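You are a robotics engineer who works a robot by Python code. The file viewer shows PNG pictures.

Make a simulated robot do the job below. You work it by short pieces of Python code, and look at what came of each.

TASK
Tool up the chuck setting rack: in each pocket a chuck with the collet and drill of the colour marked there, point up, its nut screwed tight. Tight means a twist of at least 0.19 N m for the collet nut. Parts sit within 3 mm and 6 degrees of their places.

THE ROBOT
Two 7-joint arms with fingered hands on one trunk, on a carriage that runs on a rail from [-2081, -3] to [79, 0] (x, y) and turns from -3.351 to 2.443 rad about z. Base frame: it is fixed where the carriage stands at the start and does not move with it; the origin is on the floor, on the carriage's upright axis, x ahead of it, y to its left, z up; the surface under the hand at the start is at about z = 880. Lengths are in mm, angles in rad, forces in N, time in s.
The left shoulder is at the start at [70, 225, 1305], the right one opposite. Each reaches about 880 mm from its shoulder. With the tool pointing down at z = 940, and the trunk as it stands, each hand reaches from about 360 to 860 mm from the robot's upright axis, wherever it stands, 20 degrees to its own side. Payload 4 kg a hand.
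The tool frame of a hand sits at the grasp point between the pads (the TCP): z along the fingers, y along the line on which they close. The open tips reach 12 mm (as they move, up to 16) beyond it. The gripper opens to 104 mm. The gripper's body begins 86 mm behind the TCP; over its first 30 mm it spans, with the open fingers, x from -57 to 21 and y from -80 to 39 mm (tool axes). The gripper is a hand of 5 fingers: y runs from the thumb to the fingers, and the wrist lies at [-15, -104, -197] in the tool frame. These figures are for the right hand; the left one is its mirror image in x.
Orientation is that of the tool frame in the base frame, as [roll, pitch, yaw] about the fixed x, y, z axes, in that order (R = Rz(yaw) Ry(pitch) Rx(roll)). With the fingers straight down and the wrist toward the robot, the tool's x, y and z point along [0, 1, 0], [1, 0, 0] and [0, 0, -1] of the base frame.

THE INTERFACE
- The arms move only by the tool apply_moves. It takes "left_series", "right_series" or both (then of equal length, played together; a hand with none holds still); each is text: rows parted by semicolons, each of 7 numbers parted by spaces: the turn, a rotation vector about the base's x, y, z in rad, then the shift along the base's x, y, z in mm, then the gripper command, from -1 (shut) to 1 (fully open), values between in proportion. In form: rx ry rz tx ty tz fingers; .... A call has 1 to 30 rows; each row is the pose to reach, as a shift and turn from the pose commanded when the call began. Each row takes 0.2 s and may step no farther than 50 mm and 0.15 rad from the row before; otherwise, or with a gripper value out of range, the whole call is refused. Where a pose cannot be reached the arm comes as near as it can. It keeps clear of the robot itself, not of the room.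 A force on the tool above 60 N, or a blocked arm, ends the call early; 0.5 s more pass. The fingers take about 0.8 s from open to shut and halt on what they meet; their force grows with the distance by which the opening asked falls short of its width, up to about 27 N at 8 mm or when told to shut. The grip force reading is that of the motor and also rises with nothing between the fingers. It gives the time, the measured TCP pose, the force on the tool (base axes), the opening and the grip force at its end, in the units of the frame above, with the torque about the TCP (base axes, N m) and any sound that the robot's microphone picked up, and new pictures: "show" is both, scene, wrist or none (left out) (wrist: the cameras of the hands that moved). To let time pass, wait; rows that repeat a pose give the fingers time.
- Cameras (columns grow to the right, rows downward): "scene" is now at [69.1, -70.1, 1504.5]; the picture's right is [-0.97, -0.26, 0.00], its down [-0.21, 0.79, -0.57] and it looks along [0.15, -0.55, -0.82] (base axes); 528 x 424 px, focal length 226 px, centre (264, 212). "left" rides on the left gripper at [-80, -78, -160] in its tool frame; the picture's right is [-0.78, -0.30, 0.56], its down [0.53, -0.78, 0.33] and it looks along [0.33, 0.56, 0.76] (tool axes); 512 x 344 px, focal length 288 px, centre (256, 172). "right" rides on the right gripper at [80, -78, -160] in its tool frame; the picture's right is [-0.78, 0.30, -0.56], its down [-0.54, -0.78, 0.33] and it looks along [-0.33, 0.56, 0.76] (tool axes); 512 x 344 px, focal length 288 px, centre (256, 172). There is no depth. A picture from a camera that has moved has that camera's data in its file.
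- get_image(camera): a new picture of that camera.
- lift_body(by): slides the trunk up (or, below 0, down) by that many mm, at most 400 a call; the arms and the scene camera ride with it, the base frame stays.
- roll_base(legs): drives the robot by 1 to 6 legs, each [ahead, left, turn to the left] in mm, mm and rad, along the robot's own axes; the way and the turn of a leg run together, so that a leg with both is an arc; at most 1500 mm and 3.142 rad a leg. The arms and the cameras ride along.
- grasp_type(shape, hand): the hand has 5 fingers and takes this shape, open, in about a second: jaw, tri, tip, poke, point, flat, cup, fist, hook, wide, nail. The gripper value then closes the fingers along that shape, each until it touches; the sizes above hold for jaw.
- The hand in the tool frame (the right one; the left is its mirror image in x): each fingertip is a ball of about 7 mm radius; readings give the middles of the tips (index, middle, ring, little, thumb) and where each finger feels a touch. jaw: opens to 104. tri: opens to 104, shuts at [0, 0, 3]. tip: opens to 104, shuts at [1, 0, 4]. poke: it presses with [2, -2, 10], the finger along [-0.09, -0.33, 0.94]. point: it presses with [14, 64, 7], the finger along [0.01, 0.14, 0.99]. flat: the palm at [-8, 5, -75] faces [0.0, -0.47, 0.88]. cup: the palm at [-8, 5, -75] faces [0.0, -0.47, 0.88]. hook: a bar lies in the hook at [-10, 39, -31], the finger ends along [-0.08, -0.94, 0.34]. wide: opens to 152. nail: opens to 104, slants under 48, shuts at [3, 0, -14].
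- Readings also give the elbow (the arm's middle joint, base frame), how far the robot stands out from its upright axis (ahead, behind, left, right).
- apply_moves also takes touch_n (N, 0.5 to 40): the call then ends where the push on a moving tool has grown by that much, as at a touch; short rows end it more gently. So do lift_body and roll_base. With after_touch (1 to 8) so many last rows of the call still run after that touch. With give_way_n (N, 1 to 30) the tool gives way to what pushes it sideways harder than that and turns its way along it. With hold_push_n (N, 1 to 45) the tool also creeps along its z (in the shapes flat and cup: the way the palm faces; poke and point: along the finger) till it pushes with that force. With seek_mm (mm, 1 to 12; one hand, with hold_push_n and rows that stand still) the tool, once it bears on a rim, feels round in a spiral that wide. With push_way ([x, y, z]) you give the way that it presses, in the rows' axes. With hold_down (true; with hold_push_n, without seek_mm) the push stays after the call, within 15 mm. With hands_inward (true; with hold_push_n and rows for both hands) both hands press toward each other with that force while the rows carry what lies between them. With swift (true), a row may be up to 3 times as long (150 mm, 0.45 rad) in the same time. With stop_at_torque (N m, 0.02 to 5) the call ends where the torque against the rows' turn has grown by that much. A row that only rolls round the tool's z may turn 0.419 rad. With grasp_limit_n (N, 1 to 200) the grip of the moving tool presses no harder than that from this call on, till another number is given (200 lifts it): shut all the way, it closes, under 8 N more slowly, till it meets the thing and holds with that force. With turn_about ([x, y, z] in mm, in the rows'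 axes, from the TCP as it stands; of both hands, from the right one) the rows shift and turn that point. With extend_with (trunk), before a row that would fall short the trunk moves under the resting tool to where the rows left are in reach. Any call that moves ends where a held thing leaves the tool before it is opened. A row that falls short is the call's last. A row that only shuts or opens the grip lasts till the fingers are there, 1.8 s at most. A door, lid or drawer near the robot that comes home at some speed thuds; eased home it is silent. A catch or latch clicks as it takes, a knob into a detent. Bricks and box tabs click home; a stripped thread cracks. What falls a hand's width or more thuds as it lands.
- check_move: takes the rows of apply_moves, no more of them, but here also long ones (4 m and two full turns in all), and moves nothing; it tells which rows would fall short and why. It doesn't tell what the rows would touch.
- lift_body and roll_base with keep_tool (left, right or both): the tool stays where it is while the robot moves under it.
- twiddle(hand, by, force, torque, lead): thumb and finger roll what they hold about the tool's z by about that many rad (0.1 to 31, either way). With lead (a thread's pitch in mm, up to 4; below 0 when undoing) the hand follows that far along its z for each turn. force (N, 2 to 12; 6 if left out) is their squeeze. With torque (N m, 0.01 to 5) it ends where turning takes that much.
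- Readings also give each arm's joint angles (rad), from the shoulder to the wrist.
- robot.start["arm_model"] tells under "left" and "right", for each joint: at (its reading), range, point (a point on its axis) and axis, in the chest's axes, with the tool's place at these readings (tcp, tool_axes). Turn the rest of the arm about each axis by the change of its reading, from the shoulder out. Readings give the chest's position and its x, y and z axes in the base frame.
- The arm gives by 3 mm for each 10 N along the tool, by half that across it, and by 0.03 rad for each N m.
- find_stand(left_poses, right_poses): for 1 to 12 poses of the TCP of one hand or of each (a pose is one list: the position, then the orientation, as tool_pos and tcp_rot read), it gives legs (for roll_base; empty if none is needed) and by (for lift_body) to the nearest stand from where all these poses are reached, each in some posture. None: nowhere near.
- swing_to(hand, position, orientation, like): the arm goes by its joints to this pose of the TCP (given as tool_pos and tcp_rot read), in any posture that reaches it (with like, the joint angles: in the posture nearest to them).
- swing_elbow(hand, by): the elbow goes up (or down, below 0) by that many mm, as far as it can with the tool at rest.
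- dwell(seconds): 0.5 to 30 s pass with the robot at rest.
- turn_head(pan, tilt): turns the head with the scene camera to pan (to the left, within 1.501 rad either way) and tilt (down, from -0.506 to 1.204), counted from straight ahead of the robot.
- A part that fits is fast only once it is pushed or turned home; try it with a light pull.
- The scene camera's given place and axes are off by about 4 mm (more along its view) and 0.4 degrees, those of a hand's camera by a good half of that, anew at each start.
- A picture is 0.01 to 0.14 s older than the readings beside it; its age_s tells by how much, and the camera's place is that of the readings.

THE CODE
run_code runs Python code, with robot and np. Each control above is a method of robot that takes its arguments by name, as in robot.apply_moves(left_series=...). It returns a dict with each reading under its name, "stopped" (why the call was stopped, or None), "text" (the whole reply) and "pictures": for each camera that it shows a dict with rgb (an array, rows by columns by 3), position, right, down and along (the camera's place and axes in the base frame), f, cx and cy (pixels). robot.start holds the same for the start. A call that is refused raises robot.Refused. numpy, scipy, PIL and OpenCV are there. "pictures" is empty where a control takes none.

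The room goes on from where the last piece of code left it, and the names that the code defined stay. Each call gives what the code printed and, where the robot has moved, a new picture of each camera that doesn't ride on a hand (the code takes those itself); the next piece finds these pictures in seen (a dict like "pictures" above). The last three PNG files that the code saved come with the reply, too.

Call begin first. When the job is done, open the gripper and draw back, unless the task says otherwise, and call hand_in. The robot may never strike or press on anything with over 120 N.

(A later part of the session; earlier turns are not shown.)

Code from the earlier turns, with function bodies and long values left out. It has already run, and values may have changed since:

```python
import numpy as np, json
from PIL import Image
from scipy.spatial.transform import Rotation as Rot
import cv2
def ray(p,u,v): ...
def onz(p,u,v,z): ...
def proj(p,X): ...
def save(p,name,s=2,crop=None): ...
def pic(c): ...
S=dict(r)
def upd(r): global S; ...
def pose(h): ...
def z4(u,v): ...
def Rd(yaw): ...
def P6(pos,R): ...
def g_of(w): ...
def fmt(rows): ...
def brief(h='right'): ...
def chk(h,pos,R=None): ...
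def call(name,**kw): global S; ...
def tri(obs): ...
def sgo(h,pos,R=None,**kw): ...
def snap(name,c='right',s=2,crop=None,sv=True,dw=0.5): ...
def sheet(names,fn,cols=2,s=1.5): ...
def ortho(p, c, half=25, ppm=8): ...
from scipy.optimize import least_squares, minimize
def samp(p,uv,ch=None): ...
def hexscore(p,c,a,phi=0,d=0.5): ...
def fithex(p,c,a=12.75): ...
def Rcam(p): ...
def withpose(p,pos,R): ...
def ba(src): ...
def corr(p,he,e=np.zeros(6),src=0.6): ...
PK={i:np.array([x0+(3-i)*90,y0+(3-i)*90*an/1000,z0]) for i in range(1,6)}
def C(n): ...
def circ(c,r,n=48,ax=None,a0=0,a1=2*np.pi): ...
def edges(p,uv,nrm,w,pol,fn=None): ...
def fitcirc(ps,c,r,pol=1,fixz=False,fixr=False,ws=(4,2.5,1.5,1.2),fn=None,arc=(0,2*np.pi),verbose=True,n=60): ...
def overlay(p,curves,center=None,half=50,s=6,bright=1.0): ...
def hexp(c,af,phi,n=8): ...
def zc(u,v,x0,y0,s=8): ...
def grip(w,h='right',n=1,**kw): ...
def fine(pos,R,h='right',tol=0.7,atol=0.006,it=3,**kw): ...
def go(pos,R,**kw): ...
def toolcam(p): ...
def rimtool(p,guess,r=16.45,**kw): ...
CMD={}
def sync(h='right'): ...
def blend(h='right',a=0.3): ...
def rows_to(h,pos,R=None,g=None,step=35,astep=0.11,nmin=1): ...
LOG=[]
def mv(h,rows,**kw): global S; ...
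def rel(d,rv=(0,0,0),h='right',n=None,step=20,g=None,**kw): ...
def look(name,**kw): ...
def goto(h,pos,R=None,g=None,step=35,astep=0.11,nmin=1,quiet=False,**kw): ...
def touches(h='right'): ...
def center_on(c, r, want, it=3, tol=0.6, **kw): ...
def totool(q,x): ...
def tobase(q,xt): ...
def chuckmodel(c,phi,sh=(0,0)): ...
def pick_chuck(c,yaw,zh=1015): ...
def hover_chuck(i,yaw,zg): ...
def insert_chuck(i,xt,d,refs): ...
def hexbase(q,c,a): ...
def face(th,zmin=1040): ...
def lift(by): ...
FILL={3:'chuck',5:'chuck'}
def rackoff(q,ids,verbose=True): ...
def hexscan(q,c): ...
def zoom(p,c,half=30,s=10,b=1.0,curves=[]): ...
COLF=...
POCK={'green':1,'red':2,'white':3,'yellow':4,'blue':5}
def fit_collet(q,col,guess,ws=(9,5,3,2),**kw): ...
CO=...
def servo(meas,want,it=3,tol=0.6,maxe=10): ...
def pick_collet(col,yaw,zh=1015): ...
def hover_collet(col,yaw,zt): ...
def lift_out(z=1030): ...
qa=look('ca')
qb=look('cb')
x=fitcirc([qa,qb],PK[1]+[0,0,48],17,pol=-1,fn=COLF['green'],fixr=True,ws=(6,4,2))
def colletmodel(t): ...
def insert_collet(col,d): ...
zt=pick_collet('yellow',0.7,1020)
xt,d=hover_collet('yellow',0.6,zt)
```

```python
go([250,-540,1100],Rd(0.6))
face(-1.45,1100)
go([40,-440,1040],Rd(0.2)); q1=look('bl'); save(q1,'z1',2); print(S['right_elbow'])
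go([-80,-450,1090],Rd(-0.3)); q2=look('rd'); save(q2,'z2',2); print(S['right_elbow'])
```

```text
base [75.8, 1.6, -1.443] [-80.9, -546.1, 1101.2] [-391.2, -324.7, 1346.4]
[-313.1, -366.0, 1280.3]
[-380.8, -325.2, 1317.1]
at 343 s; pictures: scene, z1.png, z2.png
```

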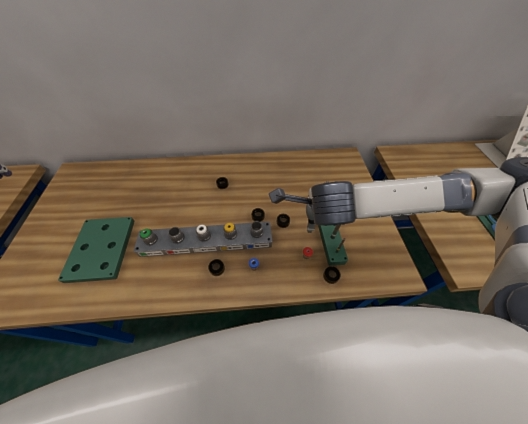

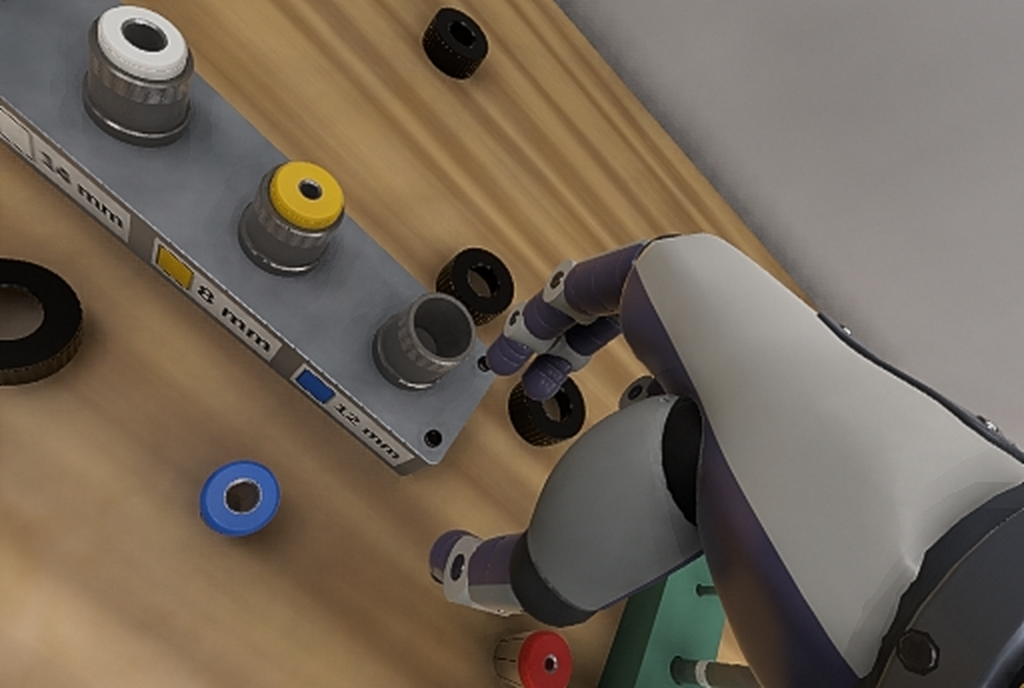

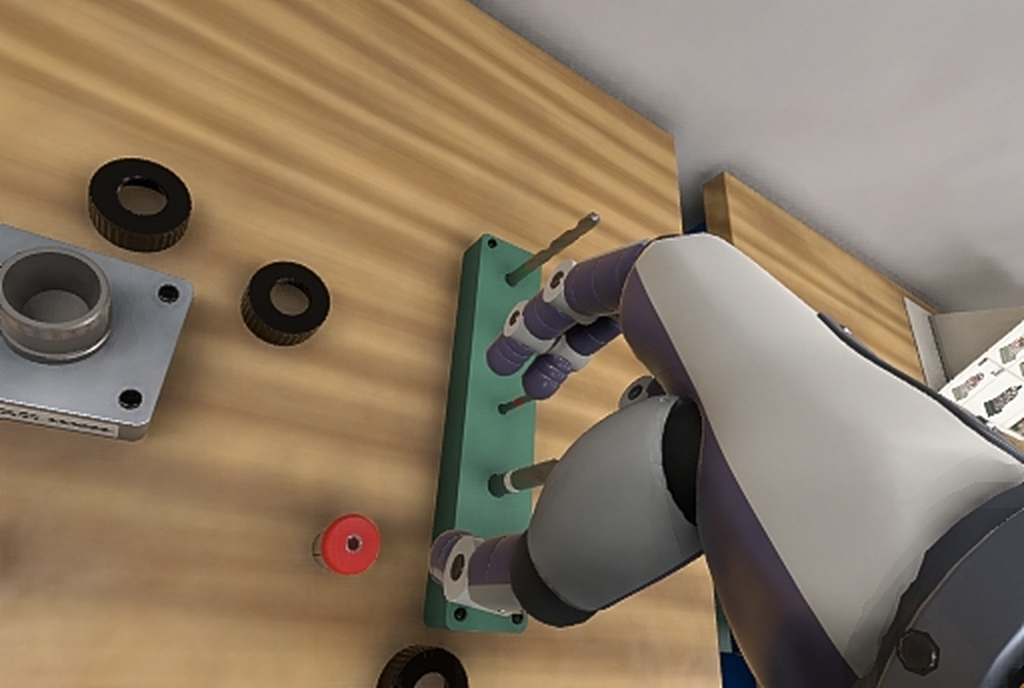

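```python
CO['red']=fit_collet(q2,'red',onz(q2,353/2,543/2,918.7))[0]
CO['blue']=fit_collet(q1,'blue',onz(q1,242/2,495/2,918.7))[0]; print(CO)
zt=pick_collet('red',0.15,1060); print(S['right_elbow']); lift_out()
xt,d=hover_collet('red',0.6,zt); assert np.linalg.norm(d[:2])<4
assert insert_collet('red',d*0.7)
zt=pick_collet('blue',0.5,1020); lift_out()
xt,d=hover_collet('blue',0.5,zt); assert np.linalg.norm(d[:2])<4
assert insert_collet('blue',d*0.7)
```

```text
{'green': array([ 322.6, -385.8,  918.7]), 'white': array([ 216.5, -598.6,  918.7]), 'yellow': array([ 126.8, -671.1,  918.7]), 'red': array([ -93.282, -431.957,  918.7  ]), 'blue': array([  86.247, -404.671,  918.7  ])}
  in tool [-0.082 -0.376 46.154] base [ -93.098 -431.707  918.7  ] err [-0.22   0.955]
  in tool [ 0.491 -1.007 15.226] base [ -93.633 -430.725  918.7  ] err [0.241 1.663]
  in tool [-0.62   1.503 16.719] base [ -94.146 -431.168  918.7  ] err [-0.475 -0.987]
  in tool [ 0.139  0.847 -2.023] base [ -94.272 -430.686  918.7  ] err [ 0.175 -0.223]
t=355.8 pos=[-94.3, -429.4, 916.5] rot=[-3.141, 0.002, 0.153] F=[0.8, 0.5, 0.2] T=[-0.04, -0.01, 0.03] w=25.8 gf=6.3 stop=None {'right_touch': [[5.5, 14.5, 3.8], [-7.2, 14.1, 4.5], None, None, [0.8, -16.4, 3.3]]}
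[-402.3, -275.5, 1270.0]
  !! ['stopped in row 4 (right hand): the held thing left the tool; the commanded pose is now the measured one']
t=362.8 pos=[338.9, -513.7, 1031.0] rot=[3.138, 0.003, 0.603] F=[0.1, -0.6, -0.4] T=[0.0, -0.01, 0.01] w=0.0 gf=9.2 stop=None {}
  circ [ 339.497 -514.55   961.293   16.45 ] n 60 mad 0.08
  in hand [-0.04   1.566 -2.019] d [  0.001   0.337 -71.376]
t=369.0 pos=[339.4, -512.0, 967.1] rot=[3.139, 0.001, 0.602] F=[0.6, -0.9, -0.2] T=[0.0, 0.02, -0.01] w=0.0 gf=9.0 stop=None {}
sits [-1.417  4.644 46.5  ]
  in tool [ 1.361 -1.128 46.464] base [  86.275 -404.369  918.7  ] err [0.368 2.169]
  in tool [-0.302 -0.666 16.296] base [  85.763 -403.724  918.7  ] err [-0.871  0.967]
  in tool [ 0.211  0.222 16.965] base [  85.888 -404.179  918.7  ] err [0.004 0.433]
  in tool [ 0.496  0.77  -1.881] base [  85.791 -404.354  918.7  ] err [0.517 0.088]
t=386.0 pos=[84.7, -403.5, 916.8] rot=[3.141, -0.002, 0.499] F=[0.2, -0.3, 0.8] T=[-0.02, -0.03, -0.02] w=23.7 gf=6.3 stop=None {'right_touch': [[5.7, 14.9, 3.5], [-6.0, 15.2, 3.9], None, None, [-0.5, -14.1, 3.2]]}
t=390.4 pos=[69.8, -516.7, 1030.3] rot=[3.14, -0.003, 0.5] F=[-0.5, 0.3, -1.1] T=[0.04, -0.02, 0.02] w=23.6 gf=9.1 stop=None {'right_touch': [[6.2, 14.9, 4.0], [-5.0, 14.9, 3.9], None, None, [1.1, -14.5, 3.3]]}
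  circ [  70.15  -514.573  961.293   16.45 ] n 49 mad 0.08
  in hand [ 0.766 -0.763 -1.881] d [  0.282   1.017 -70.886]
t=395.9 pos=[70.2, -514.7, 973.4] rot=[3.14, -0.003, 0.5] F=[0.6, 0.7, -1.4] T=[-0.04, 0.03, -0.02] w=23.5 gf=8.7 stop=None {'right_touch': [[5.6, 14.2, 3.9], [-5.8, 15.3, 4.6], None, None, [0.8, -14.4, 2.9]]}
sits [ 0.976  1.391 46.5  ]
at 400 s; pictures: scene, t.png, z1.png, t_blue.png
```

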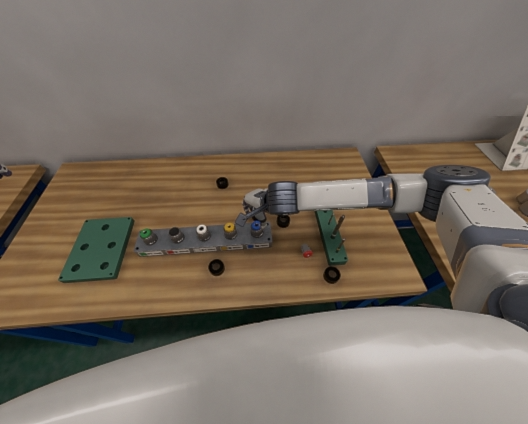

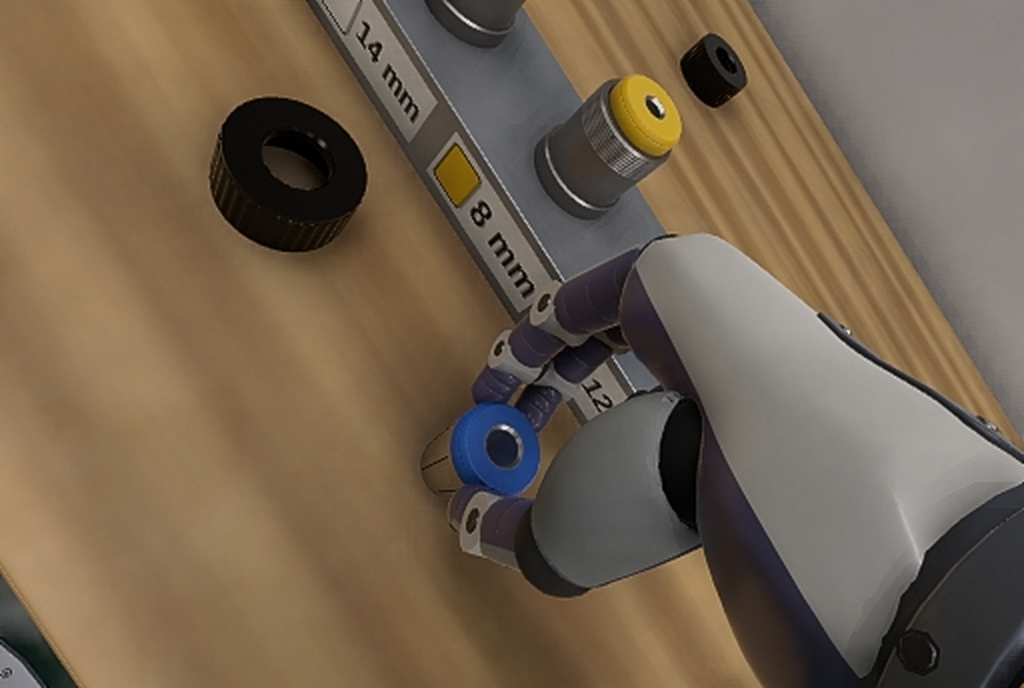

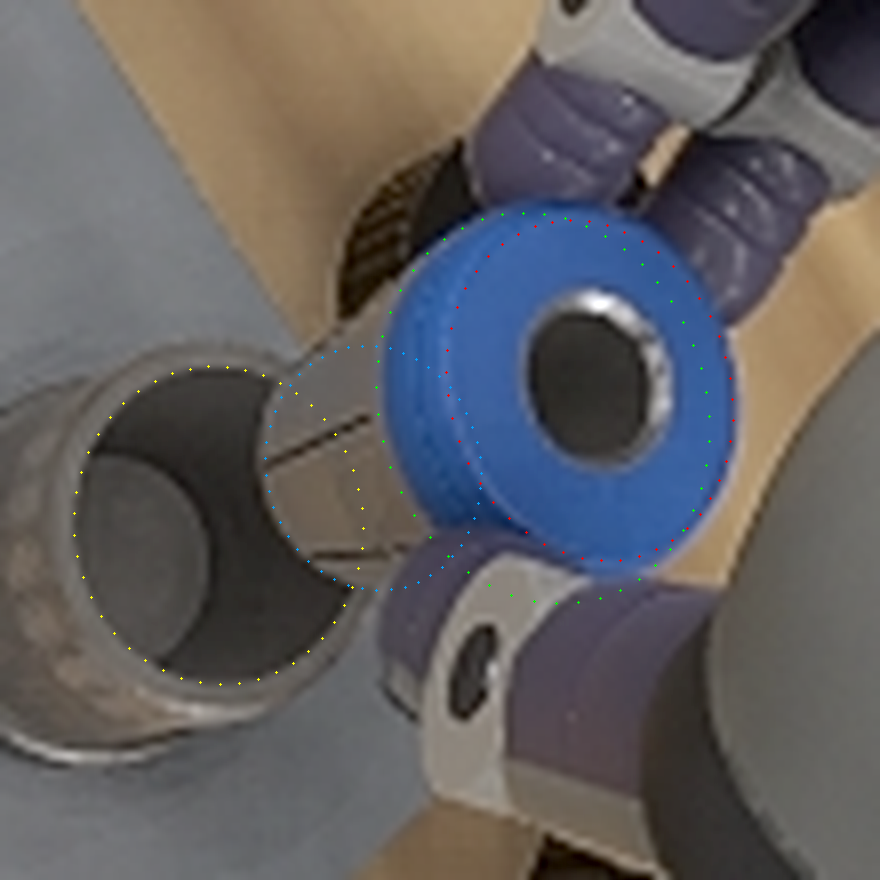

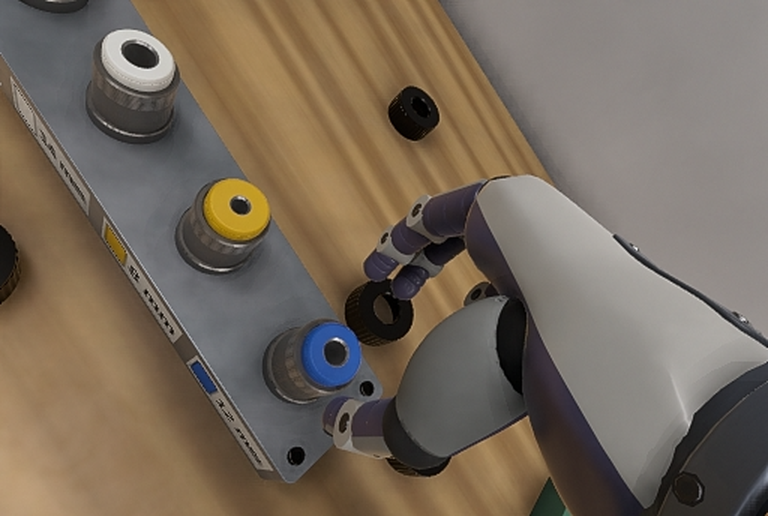

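```python
FILL[2]='chuck'
_mv=mv
def mv(h,rows,**kw):
    r=_mv(h,rows,**kw)
    if r['stopped'] and 'left the tool' in r['stopped']: raise RuntimeError('lost it')
    return r
for t in LOG:
    if 'left the tool' in t: print([l for l in t.split('\n') if l.startswith('right') or 'stop' in l or 'sound' in l])
go([70,-514,1050],None); go([-60,-440,1050],Rd(0.0)); q1=look('rd1'); save(q1,'z1',2)
go([-90,-470,1060],Rd(-0.4)); q2=look('rd2'); save(q2,'z2',2)
```

```text
['right_tool_pos: [-92.2, -429.9, 992.7]', 'right_tcp_rot: [-3.141, 0.002, 0.153]', 'right_ft_force: [0.5, 0.5, 0.3]', 'right_torque: [0.04, 0.01, -0.02]', 'right_grip_width: 10.5', 'right_grasp_force: 0.0', 'right_shape: tri', 'right_fingertips: [[9.5, 11.1, 3.9], [-8.6, 10.2, 3.7], [-25.4, -7.4, -56.5], [-36.5, -8.6, -61.3], [0.7, -13.9, 2.8]]', 'right_joint angles: [1.009, 1.122, -1.759, 2.292, 0.211, -1.143, 1.546]', 'right_elbow: [-417.4, -272.7, 1305.8]', "right joints allow a turn about the tool's z of: [1.571, -0.873]", 'stopped in row 4 (right hand): the held thing left the tool; the commanded pose is now the measured one']
at 404 s; pictures: scene, z1.png, z2.png
```

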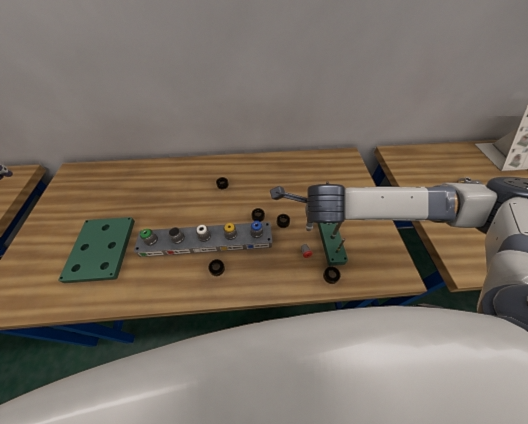

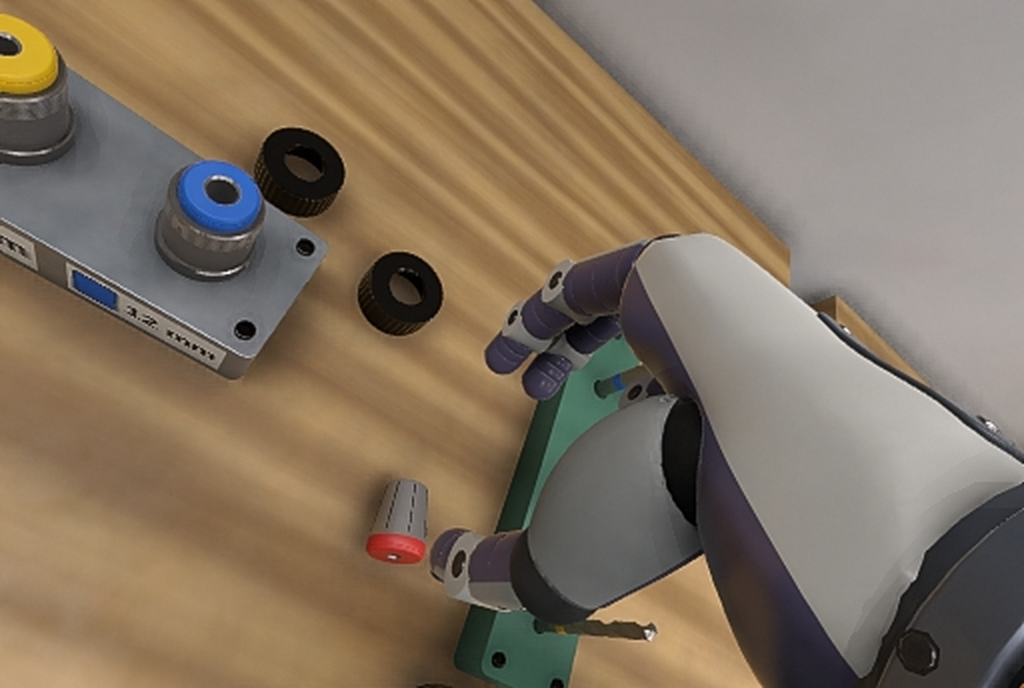

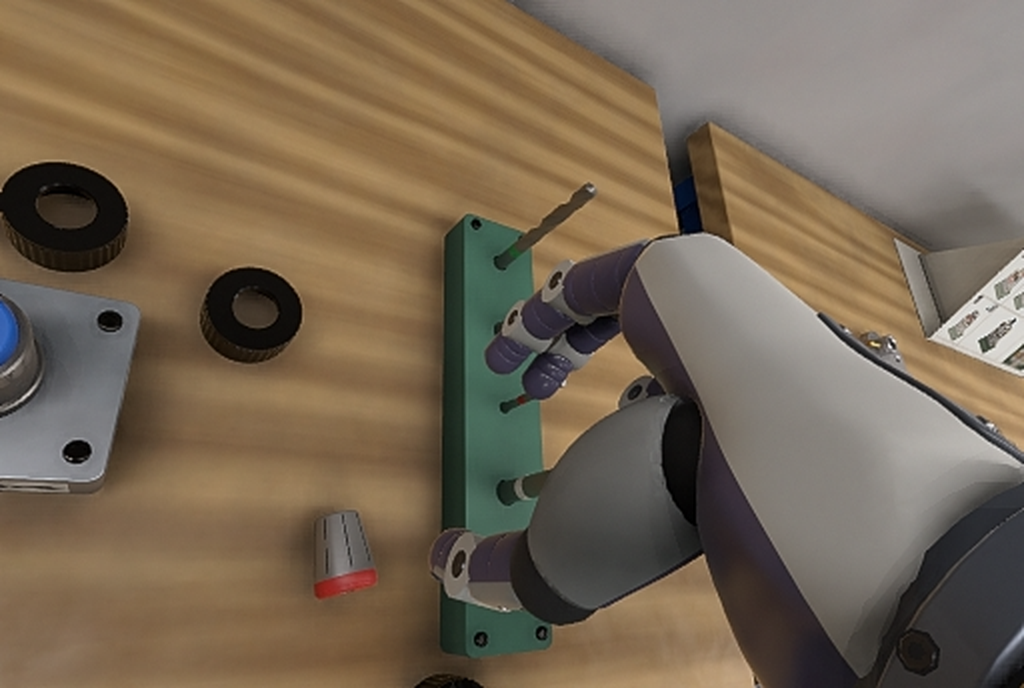

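```python
def colletcurves(top,ax):
    top=np.array(top,float); ax=np.array(ax,float)/np.linalg.norm(ax)
    return [circ(top,14.5,36,ax),circ(top-7.5*ax,16.6,36,ax),circ(top-38.4*ax,12,36,ax),circ(top,4,12,ax)]
tl=np.arcsin((16.6-12)/31)
hd=onz(q1,393/2,557/2,880.3+16.6*np.cos(tl)+7.5*np.sin(tl)); print(hd,np.degrees(tl))
print(onz(q2,337/2,515/2,893),onz(q2,346/2,585/2,897),onz(q1,409/2,485/2,895))
def lying(x): return np.array([x[0],x[1],897.8]),np.array([np.cos(x[2])*np.cos(tl),np.sin(x[2])*np.cos(tl),np.sin(tl)])
x=[hd[0],hd[1],np.radians(90)]
sheet([overlay(q,colletcurves(*lying(x)),hd-[0,18,0],35,10) for q in (q1,q2)],'z1',2,1)
```

```text
[ -95.134 -425.036  897.829] 8.533468013237892
[ -89.222 -465.475  893.   ] [ -95.767 -429.639  897.   ] [ -87.975 -464.294  895.   ]
at 404 s; pictures: z1.png
```

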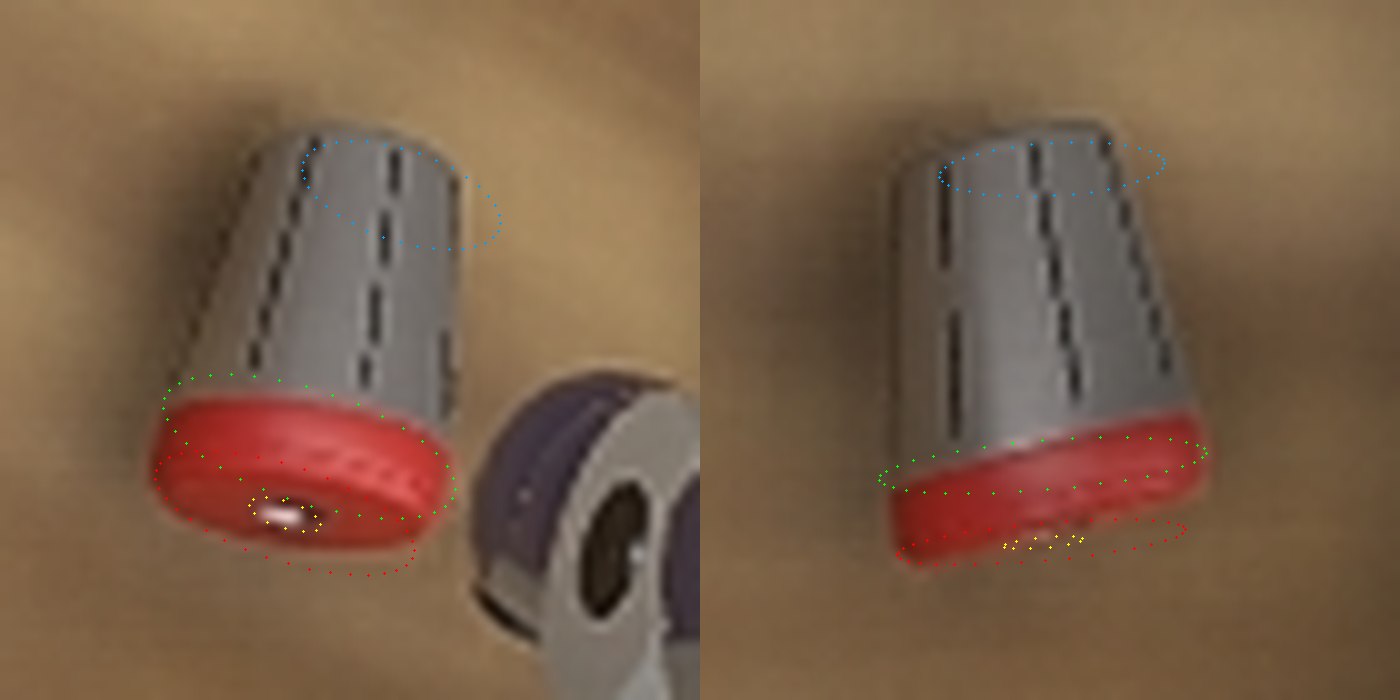

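```python
x=[-95.2,-426.0,np.radians(100)]
top,ax=lying(x); cen=top-19.2*ax; print(cen)
yaw=x[2]-np.pi/2
R=Rot.from_rotvec(np.array([np.cos(yaw),np.sin(yaw),0])*tl)*Rd(yaw)   # pinch line along the collet's axis
print(R.apply([0,-1,0]),ax)
tcp=cen-R.apply([0,0,3.2])
go([-80,-440,1060],Rd(yaw),g=g_of(62))
go(tcp+[0,0,60],R); 
q=look('t'); print(S['right_elbow'])
go(tcp+[0,0,25],R,step=12,touch_n=4)
q3=look('t'); save(q3,'t',2); brief()
sheet([overlay(q,colletcurves(*lying(x)),cen,35,10) for q in (q1,q3)],'z1',2,1)
```

```text
[ -91.903 -444.699  894.951]
[-0.172  0.974  0.148] [-0.172  0.974  0.148]
[-402.6, -278.5, 1280.7]
t=409.9 pos=[-91.1, -445.7, 923.2] rot=[-2.996, 0.0, 0.179] F=[-0.5, -0.5, -0.2] T=[0.0, -0.05, 0.02] w=62.2 gf=0.0 stop=None {}
at 410 s; pictures: scene, t.png, z1.png
```

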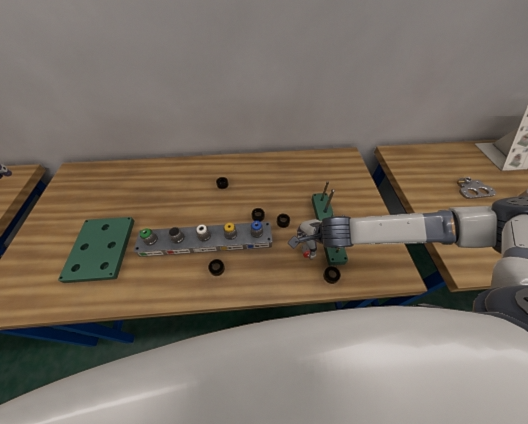

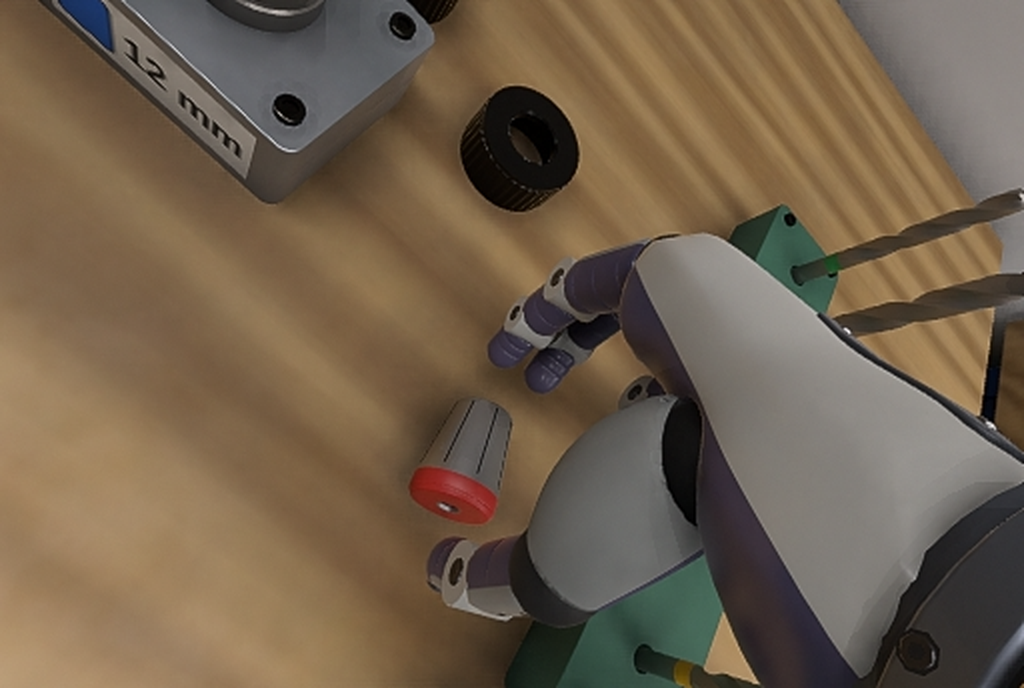

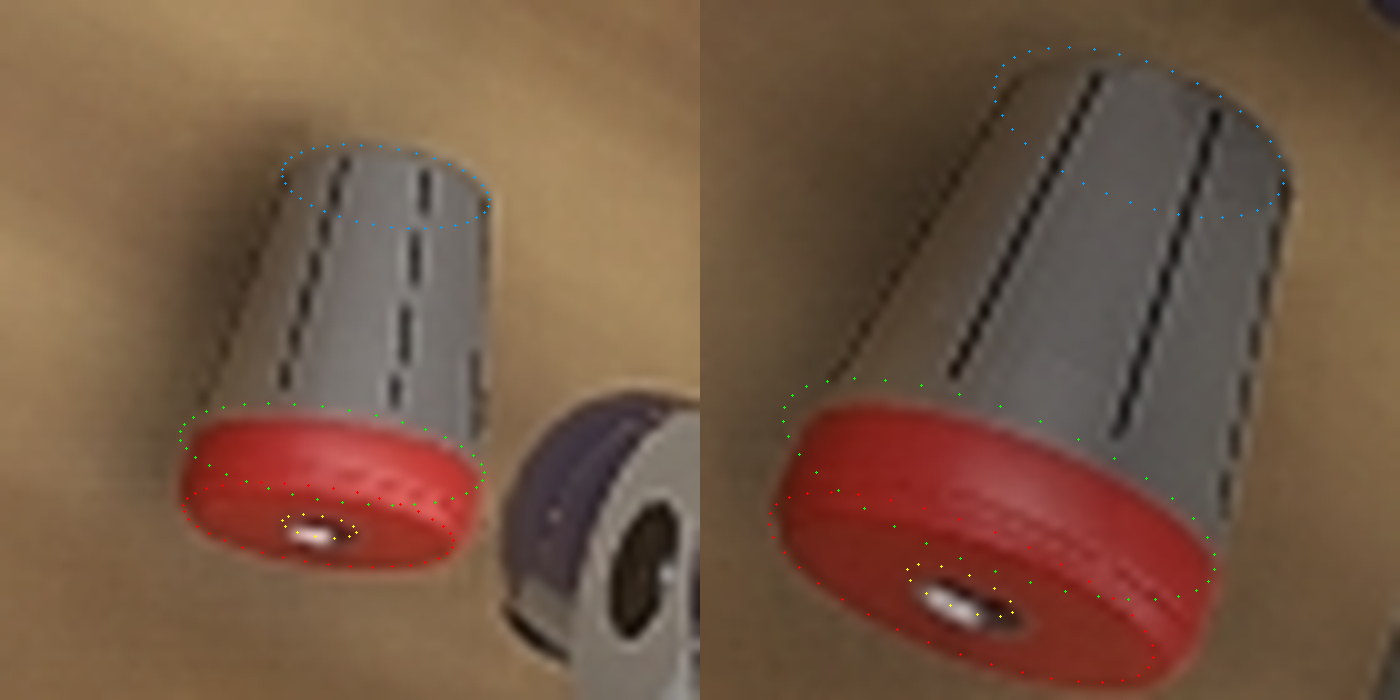

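```python
tcp2=tcp+[-0.7,0.5,0]
r=go(tcp2,R,step=6,touch_n=3); brief()
grip(47); grip(0,grasp_limit_n=5); grip(0,grasp_limit_n=12,n=4); call('dwell',seconds=0.8); brief()
rel([0,0,12],step=4); q=look('t'); save(q,'t',2); brief()
```

```text
t=411.3 pos=[-93.0, -443.8, 897.8] rot=[-2.996, 0.0, 0.179] F=[0.7, 0.0, 0.6] T=[0.01, -0.01, 0.0] w=62.2 gf=0.1 stop=None {}
t=415.8 pos=[-93.1, -443.7, 898.2] rot=[-2.996, 0.0, 0.179] F=[0.3, -0.1, 1.3] T=[-0.03, -0.01, 0.01] w=30.3 gf=8.9 stop=None {'right_touch': [[8.0, 23.2, 5.0], [-3.3, 15.5, 1.5], None, None, [-0.7, -17.3, 2.6]]}
t=417.5 pos=[-92.8, -444.8, 909.7] rot=[-2.994, 0.0, 0.179] F=[-0.3, -1.4, -2.2] T=[-0.02, 0.02, 0.0] w=29.5 gf=12.2 stop=None {'right_touch': [[7.6, 23.6, 4.3], [-2.8, 15.6, 3.2], None, None, [0.0, -15.4, 2.8]]}
at 417 s; pictures: scene, t.png
```

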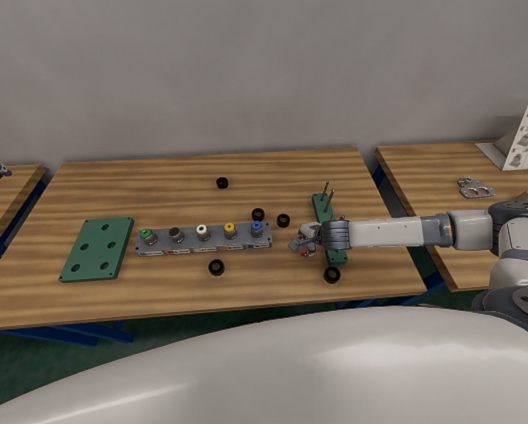

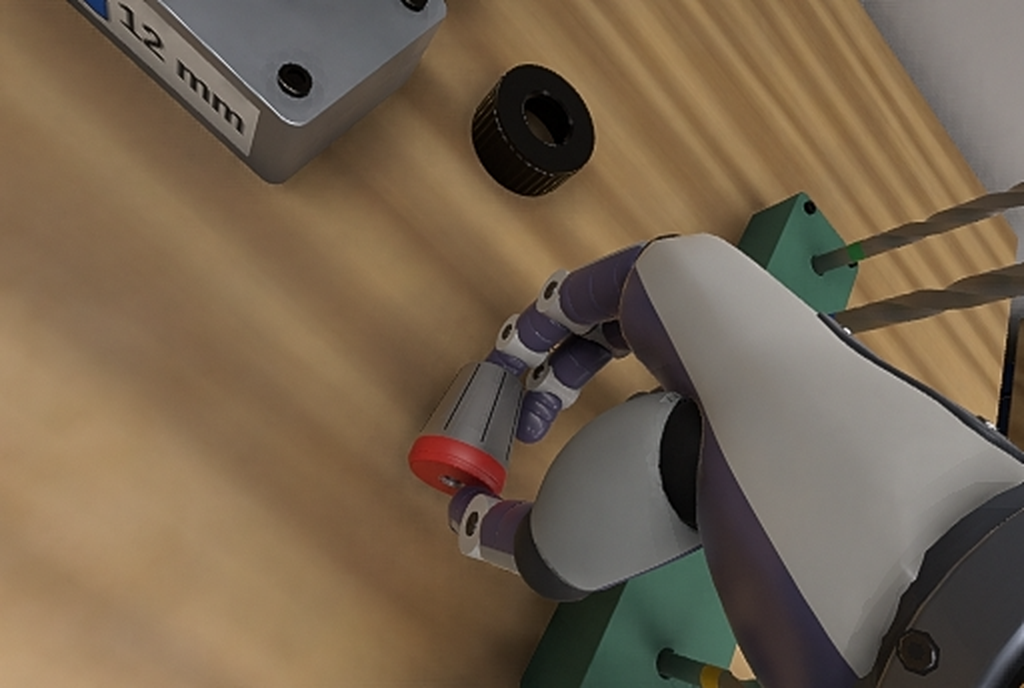

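```python
R1=CMD['right'][1]
go([-93,-440,935],None,step=6)
go([0,-400,935],None,step=12); brief()
R2=Rot.from_rotvec([0,0,-0.15])*R1
go([310,-400,935],R2,step=15,astep=0.05); q=look('t'); brief(); save(q,'t',2); print(S['right_elbow'],S['right_joint angles'])
```

```text
t=421.2 pos=[1.0, -399.9, 935.7] rot=[-2.992, 0.002, 0.17] F=[-0.1, 0.1, -1.3] T=[-0.01, 0.05, -0.03] w=29.3 gf=12.2 stop=None {'right_touch': [[8.6, 24.7, 3.6], [-3.1, 14.7, 2.8], None, None, [-0.2, -15.8, 2.9]]}
t=426.5 pos=[310.4, -399.4, 935.7] rot=[-2.994, 0.001, 0.023] F=[0.3, -0.5, -1.5] T=[0.04, 0.03, 0.01] w=29.6 gf=12.1 stop=None {'right_touch': [[6.9, 25.1, 4.2], [-3.2, 15.8, 3.9], None, None, [-0.5, -14.7, 2.6]]}
[-23.7, -330.6, 1177.7] [0.836, -0.187, -1.567, 1.299, 0.34, -1.541, 1.63]
at 426 s; pictures: scene, t.png
```

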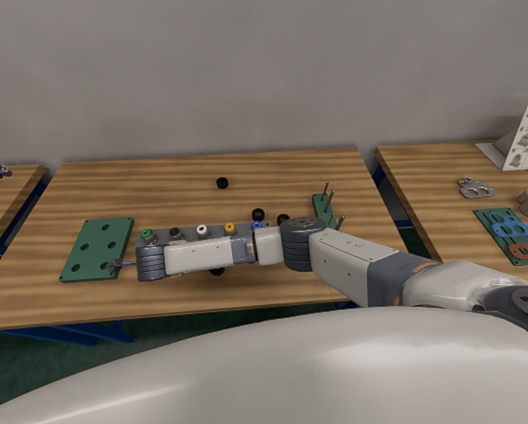

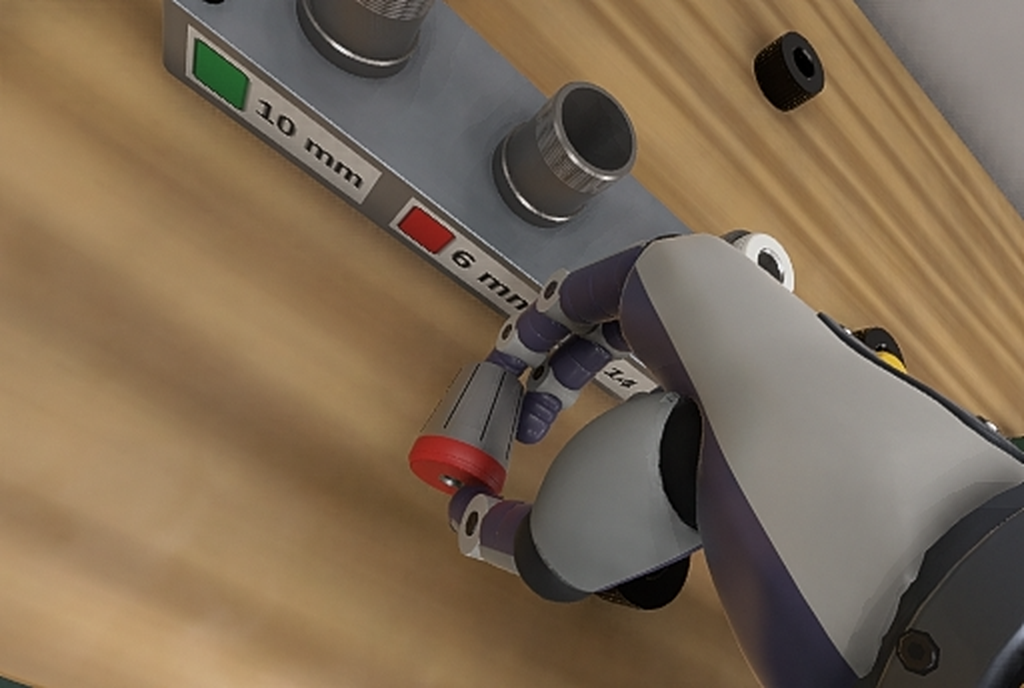

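```python
R3=Rot.from_rotvec([0,0,-0.25])*R2
t=chk('right',[300,-400,897],R3); print(t[:200])
if 'short' in t: R3=R2
go([300,-400,906],R3,step=8,astep=0.05,touch_n=3)
r=rel([0,0,-12],n=12,touch_n=2.5); brief()
grip(38,grasp_limit_n=5); grip(46); grip(60)
rel([0,0,40],step=10); q=look('t'); save(q,'t',2); call('dwell',seconds=2); q4=look('rl'); print(S['right_elbow'])
save(q4,'z1',2)
```

```text
every row is in reach
right fingertips at the last pose, as now bent (base frame): [[302.0, -428.0, 889.0], [288.0, -413.0, 893.0], [274.0, -400.0, 963.0], [263.0, -396.0, 967.0], [305.0, -379.0, 897.
t=430.5 pos=[299.8, -400.1, 899.6] rot=[-2.988, 0.003, -0.225] F=[0.2, 0.2, -0.7] T=[0.02, 0.01, 0.02] w=30.1 gf=12.2 stop=stopped in row 9 (right hand): the force on the tool changed by as much as was asked; the commanded pose now lies on the row's line, as far along as the tool got {'right_touch': [[8.1, 25.5, 4.3], [-3.2, 16.5, 3.4], None, None, [0.0, -14.9, 2.2]]}
[-20.9, -319.5, 1169.2]
at 438 s; pictures: scene, t.png, z1.png
```

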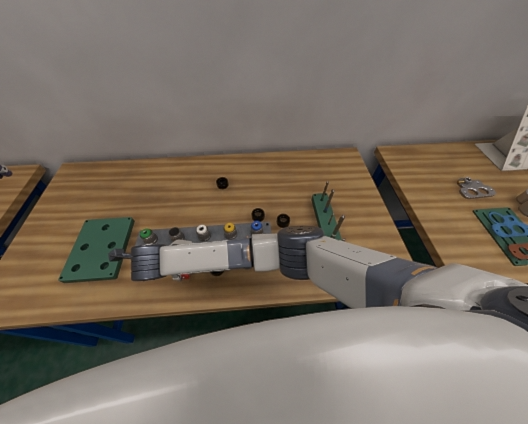

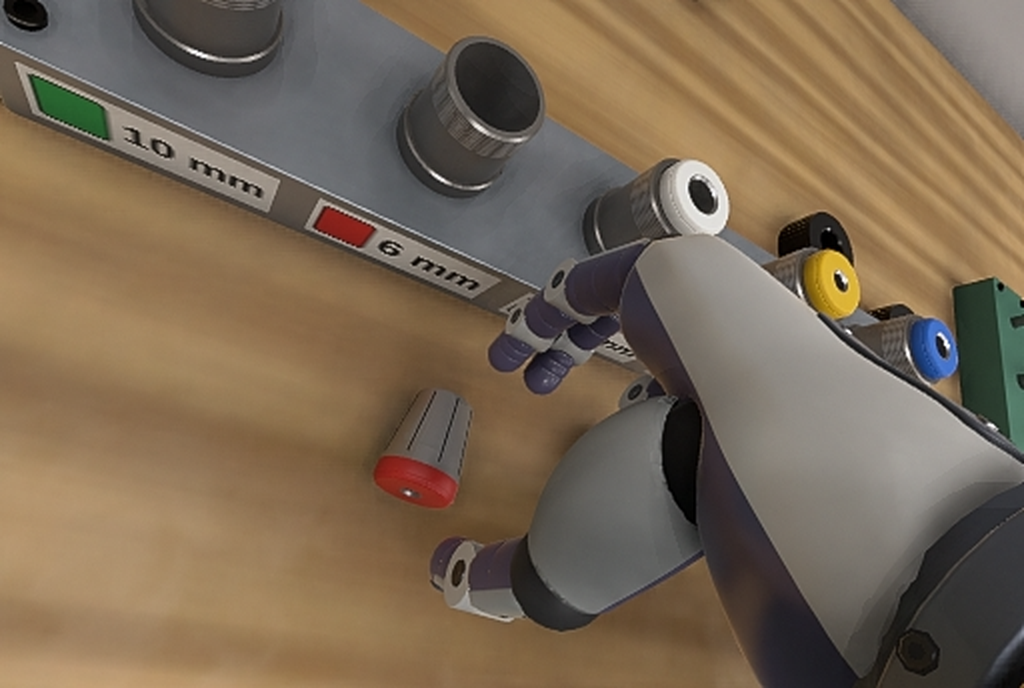

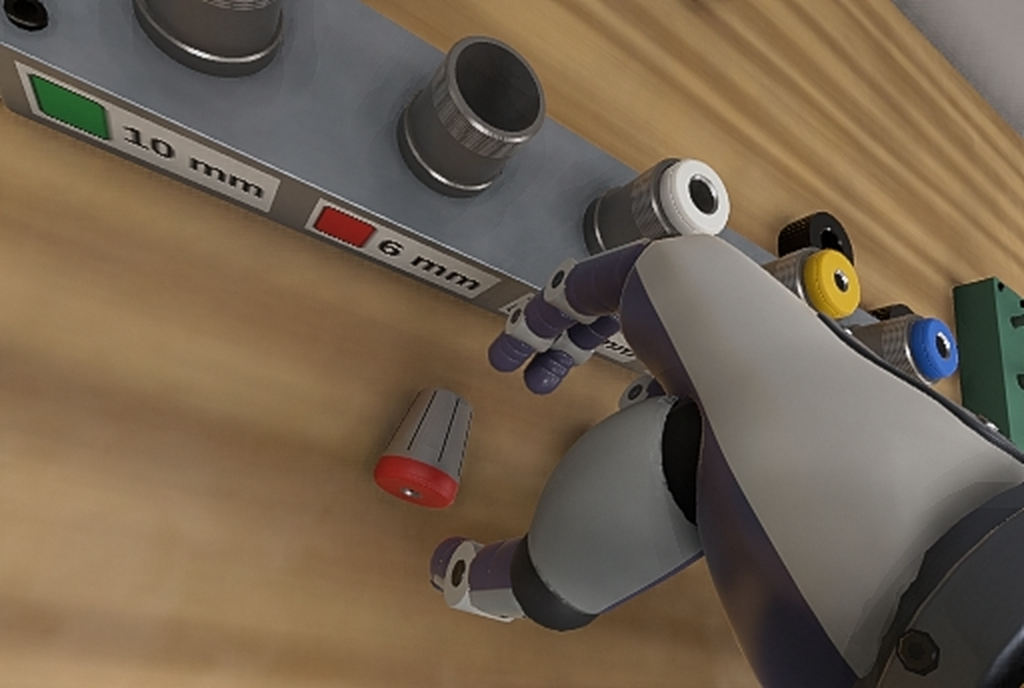

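```python
hd=onz(q4,408/2,493/2,897.8); ft=onz(q4,446/2,404/2,892.1); an=np.arctan2(*(hd-ft)[[1,0]]); print(hd,ft,np.degrees(an),np.linalg.norm(hd-ft))
x=[hd[0],hd[1],an]
rel([0,0,90],step=30)
face(-0.75,1030)
go([330,-400,1010],Rd(1.0)); q5=look('rl2')
sheet([overlay(q,colletcurves(*lying(x)),(hd+ft)/2,35,10) for q in (q4,q5)],'z1',2,1)
def Rt(yaw,t):   # t>0: index side (tool +x) tipped up, wrist leaning to the little finger's side
    return Rd(yaw)*Rot.from_rotvec([0,t,0])
print(Rt(0,0.5).apply([1,0,0]))
top,ax=lying(x)
for lab,pos,R in [('pick',top-18.5*ax,Rt(an,-np.radians(35))),('place',[420,-390,905],Rt(0.1,np.radians(46.5)))]:
    print(lab,robot.find_stand(right_poses=[P6(pos,R)])['text'],chk('right',pos,R)[:300])
```

```text
[ 312.863 -382.292  897.8  ] [ 304.379 -420.393  892.1  ] 77.44652909501379 39.44775413753072
base [77.0, 2.8, -0.739] [506.1, -159.0, 1030.5] [244.7, -338.4, 1229.8]
[0.878 0.    0.479]
pick legs: []
by: 0.0 every row is in reach
right fingertips at the last pose, as now bent (base frame): [[345.0, -404.0, 887.0], [342.0, -418.0, 897.0], [304.0, -388.0, 954.0], [301.0, -393.0, 967.0], [271.0, -394.0, 892.0]]
place legs: []
by: 0.0 every row is in reach
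right fingertips at the last pose, as now bent (base frame): [[431.0, -426.0, 908.0], [420.0, -427.0, 896.0], [362.0, -389.0, 925.0], [348.0, -389.0, 921.0], [418.0, -352.0, 903.0]]
at 445 s; pictures: scene, z1.png
```

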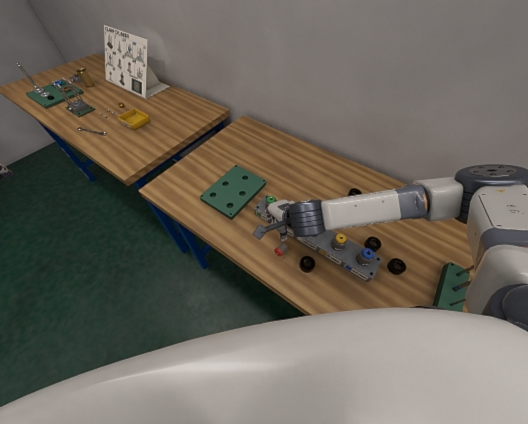

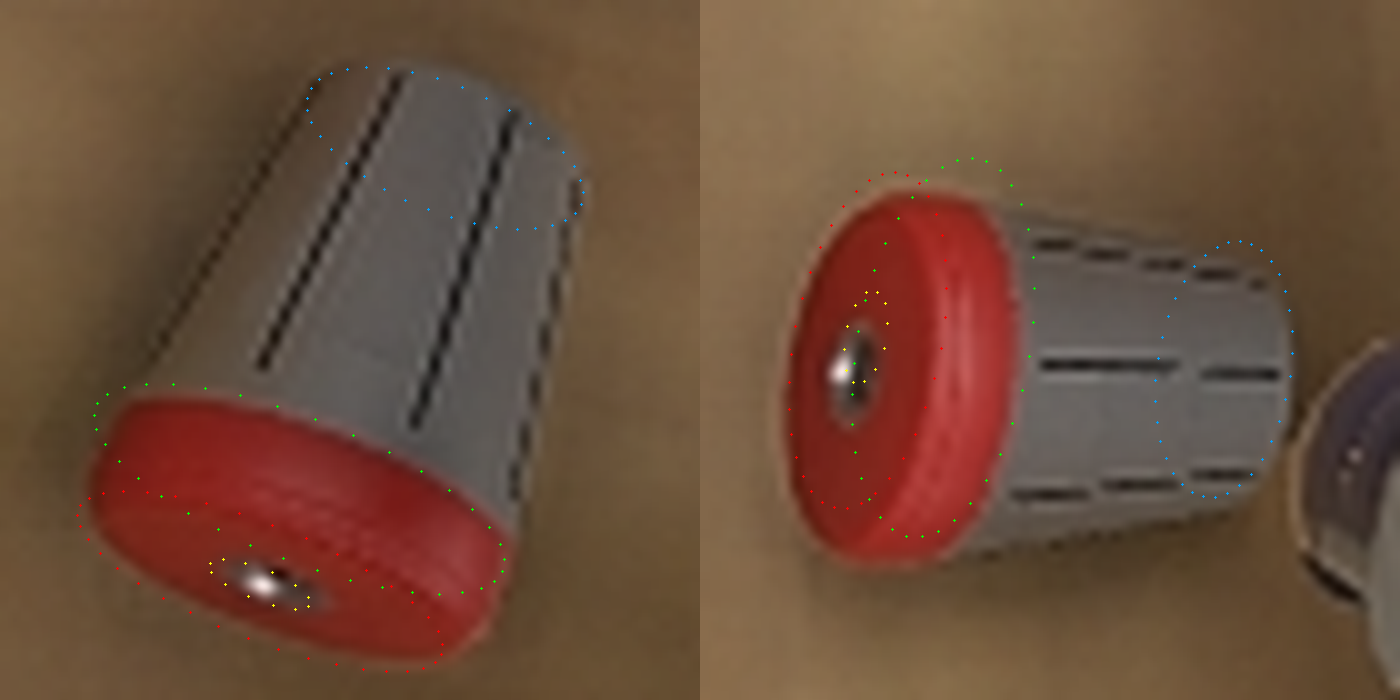

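```python
def headfit(q,col,top,ax,free='xy',thr=None):
    uv0=proj(q,top-3*ax); h=45; u0,v0=int(uv0[0]-h),int(uv0[1]-h); s=4
    sub=np.array(Image.fromarray(q['rgb']).crop((u0,v0,u0+2*h,v0+2*h)).resize((2*h*s,2*h*s),Image.BICUBIC)).astype(np.float32)
    m=((sub[...,0]>1.9*sub[...,1])&(sub[...,0]>50)).astype(np.float32)
    def sil(t,a):
        P=np.concatenate([circ(t,15,36,a),circ(t-2*a,16.6,36,a),circ(t-6.2*a,16.6,36,a)])
        pts=((proj(q,P)-[u0,v0])*s*8).astype(np.int32); M=np.zeros(m.shape,np.uint8)
        cv2.fillConvexPoly(M,cv2.convexHull(pts),255,cv2.LINE_AA,3); return M/255.
    f=lambda y:np.abs(sil(top+[y[0],y[1],0],ax)-m).sum()
    o=minimize(f,[0,0],method='Nelder-Mead',options=dict(initial_simplex=[[0,0],[2,0],[0,2]],xatol=0.05,fatol=1))
    return top+[o.x[0],o.x[1],0],o.fun/m.sum()
print(headfit(q4,'red',top,ax),headfit(q5,'red',top,ax))
top=(headfit(q4,'red',top,ax)[0]+headfit(q5,'red',top,ax)[0])/2
Rp=Rt(an,-np.radians(35))
tcp=top-18.5*ax-Rp.apply([0,0,3.3])
go(tcp+[0,0,90],Rp,g=g_of(56)); go(tcp+[0,0,30],Rp,step=15,touch_n=3)
q6=look('rl3'); brief(); print(S['right_elbow'],S['right_joint angles']); t6,e=headfit(q6,'red',top,ax); print(t6,e)
save(q6,'t',2)
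Image.fromarray(overlay(q6,colletcurves(t6,ax),t6-15*ax,45,8)).save('z1.png')
```

```text
(array([ 311.7  , -383.165,  897.8  ]), np.float64(0.11127668103016335)) (array([ 310.156, -381.776,  897.8  ]), np.float64(0.12169987633028134))
t=450.1 pos=[306.6, -400.0, 927.8] rot=[3.14, 0.607, 1.349] F=[-0.3, 1.3, -0.9] T=[0.02, -0.02, 0.04] w=56.3 gf=0.1 stop=None {}
[51.9, -506.3, 1245.4] [1.047, 0.559, -2.04, 1.977, -0.024, -1.484, 1.203]
[ 309.876 -382.509  897.8  ] 0.15938219134474957
at 450 s; pictures: scene, t.png, z1.png
```

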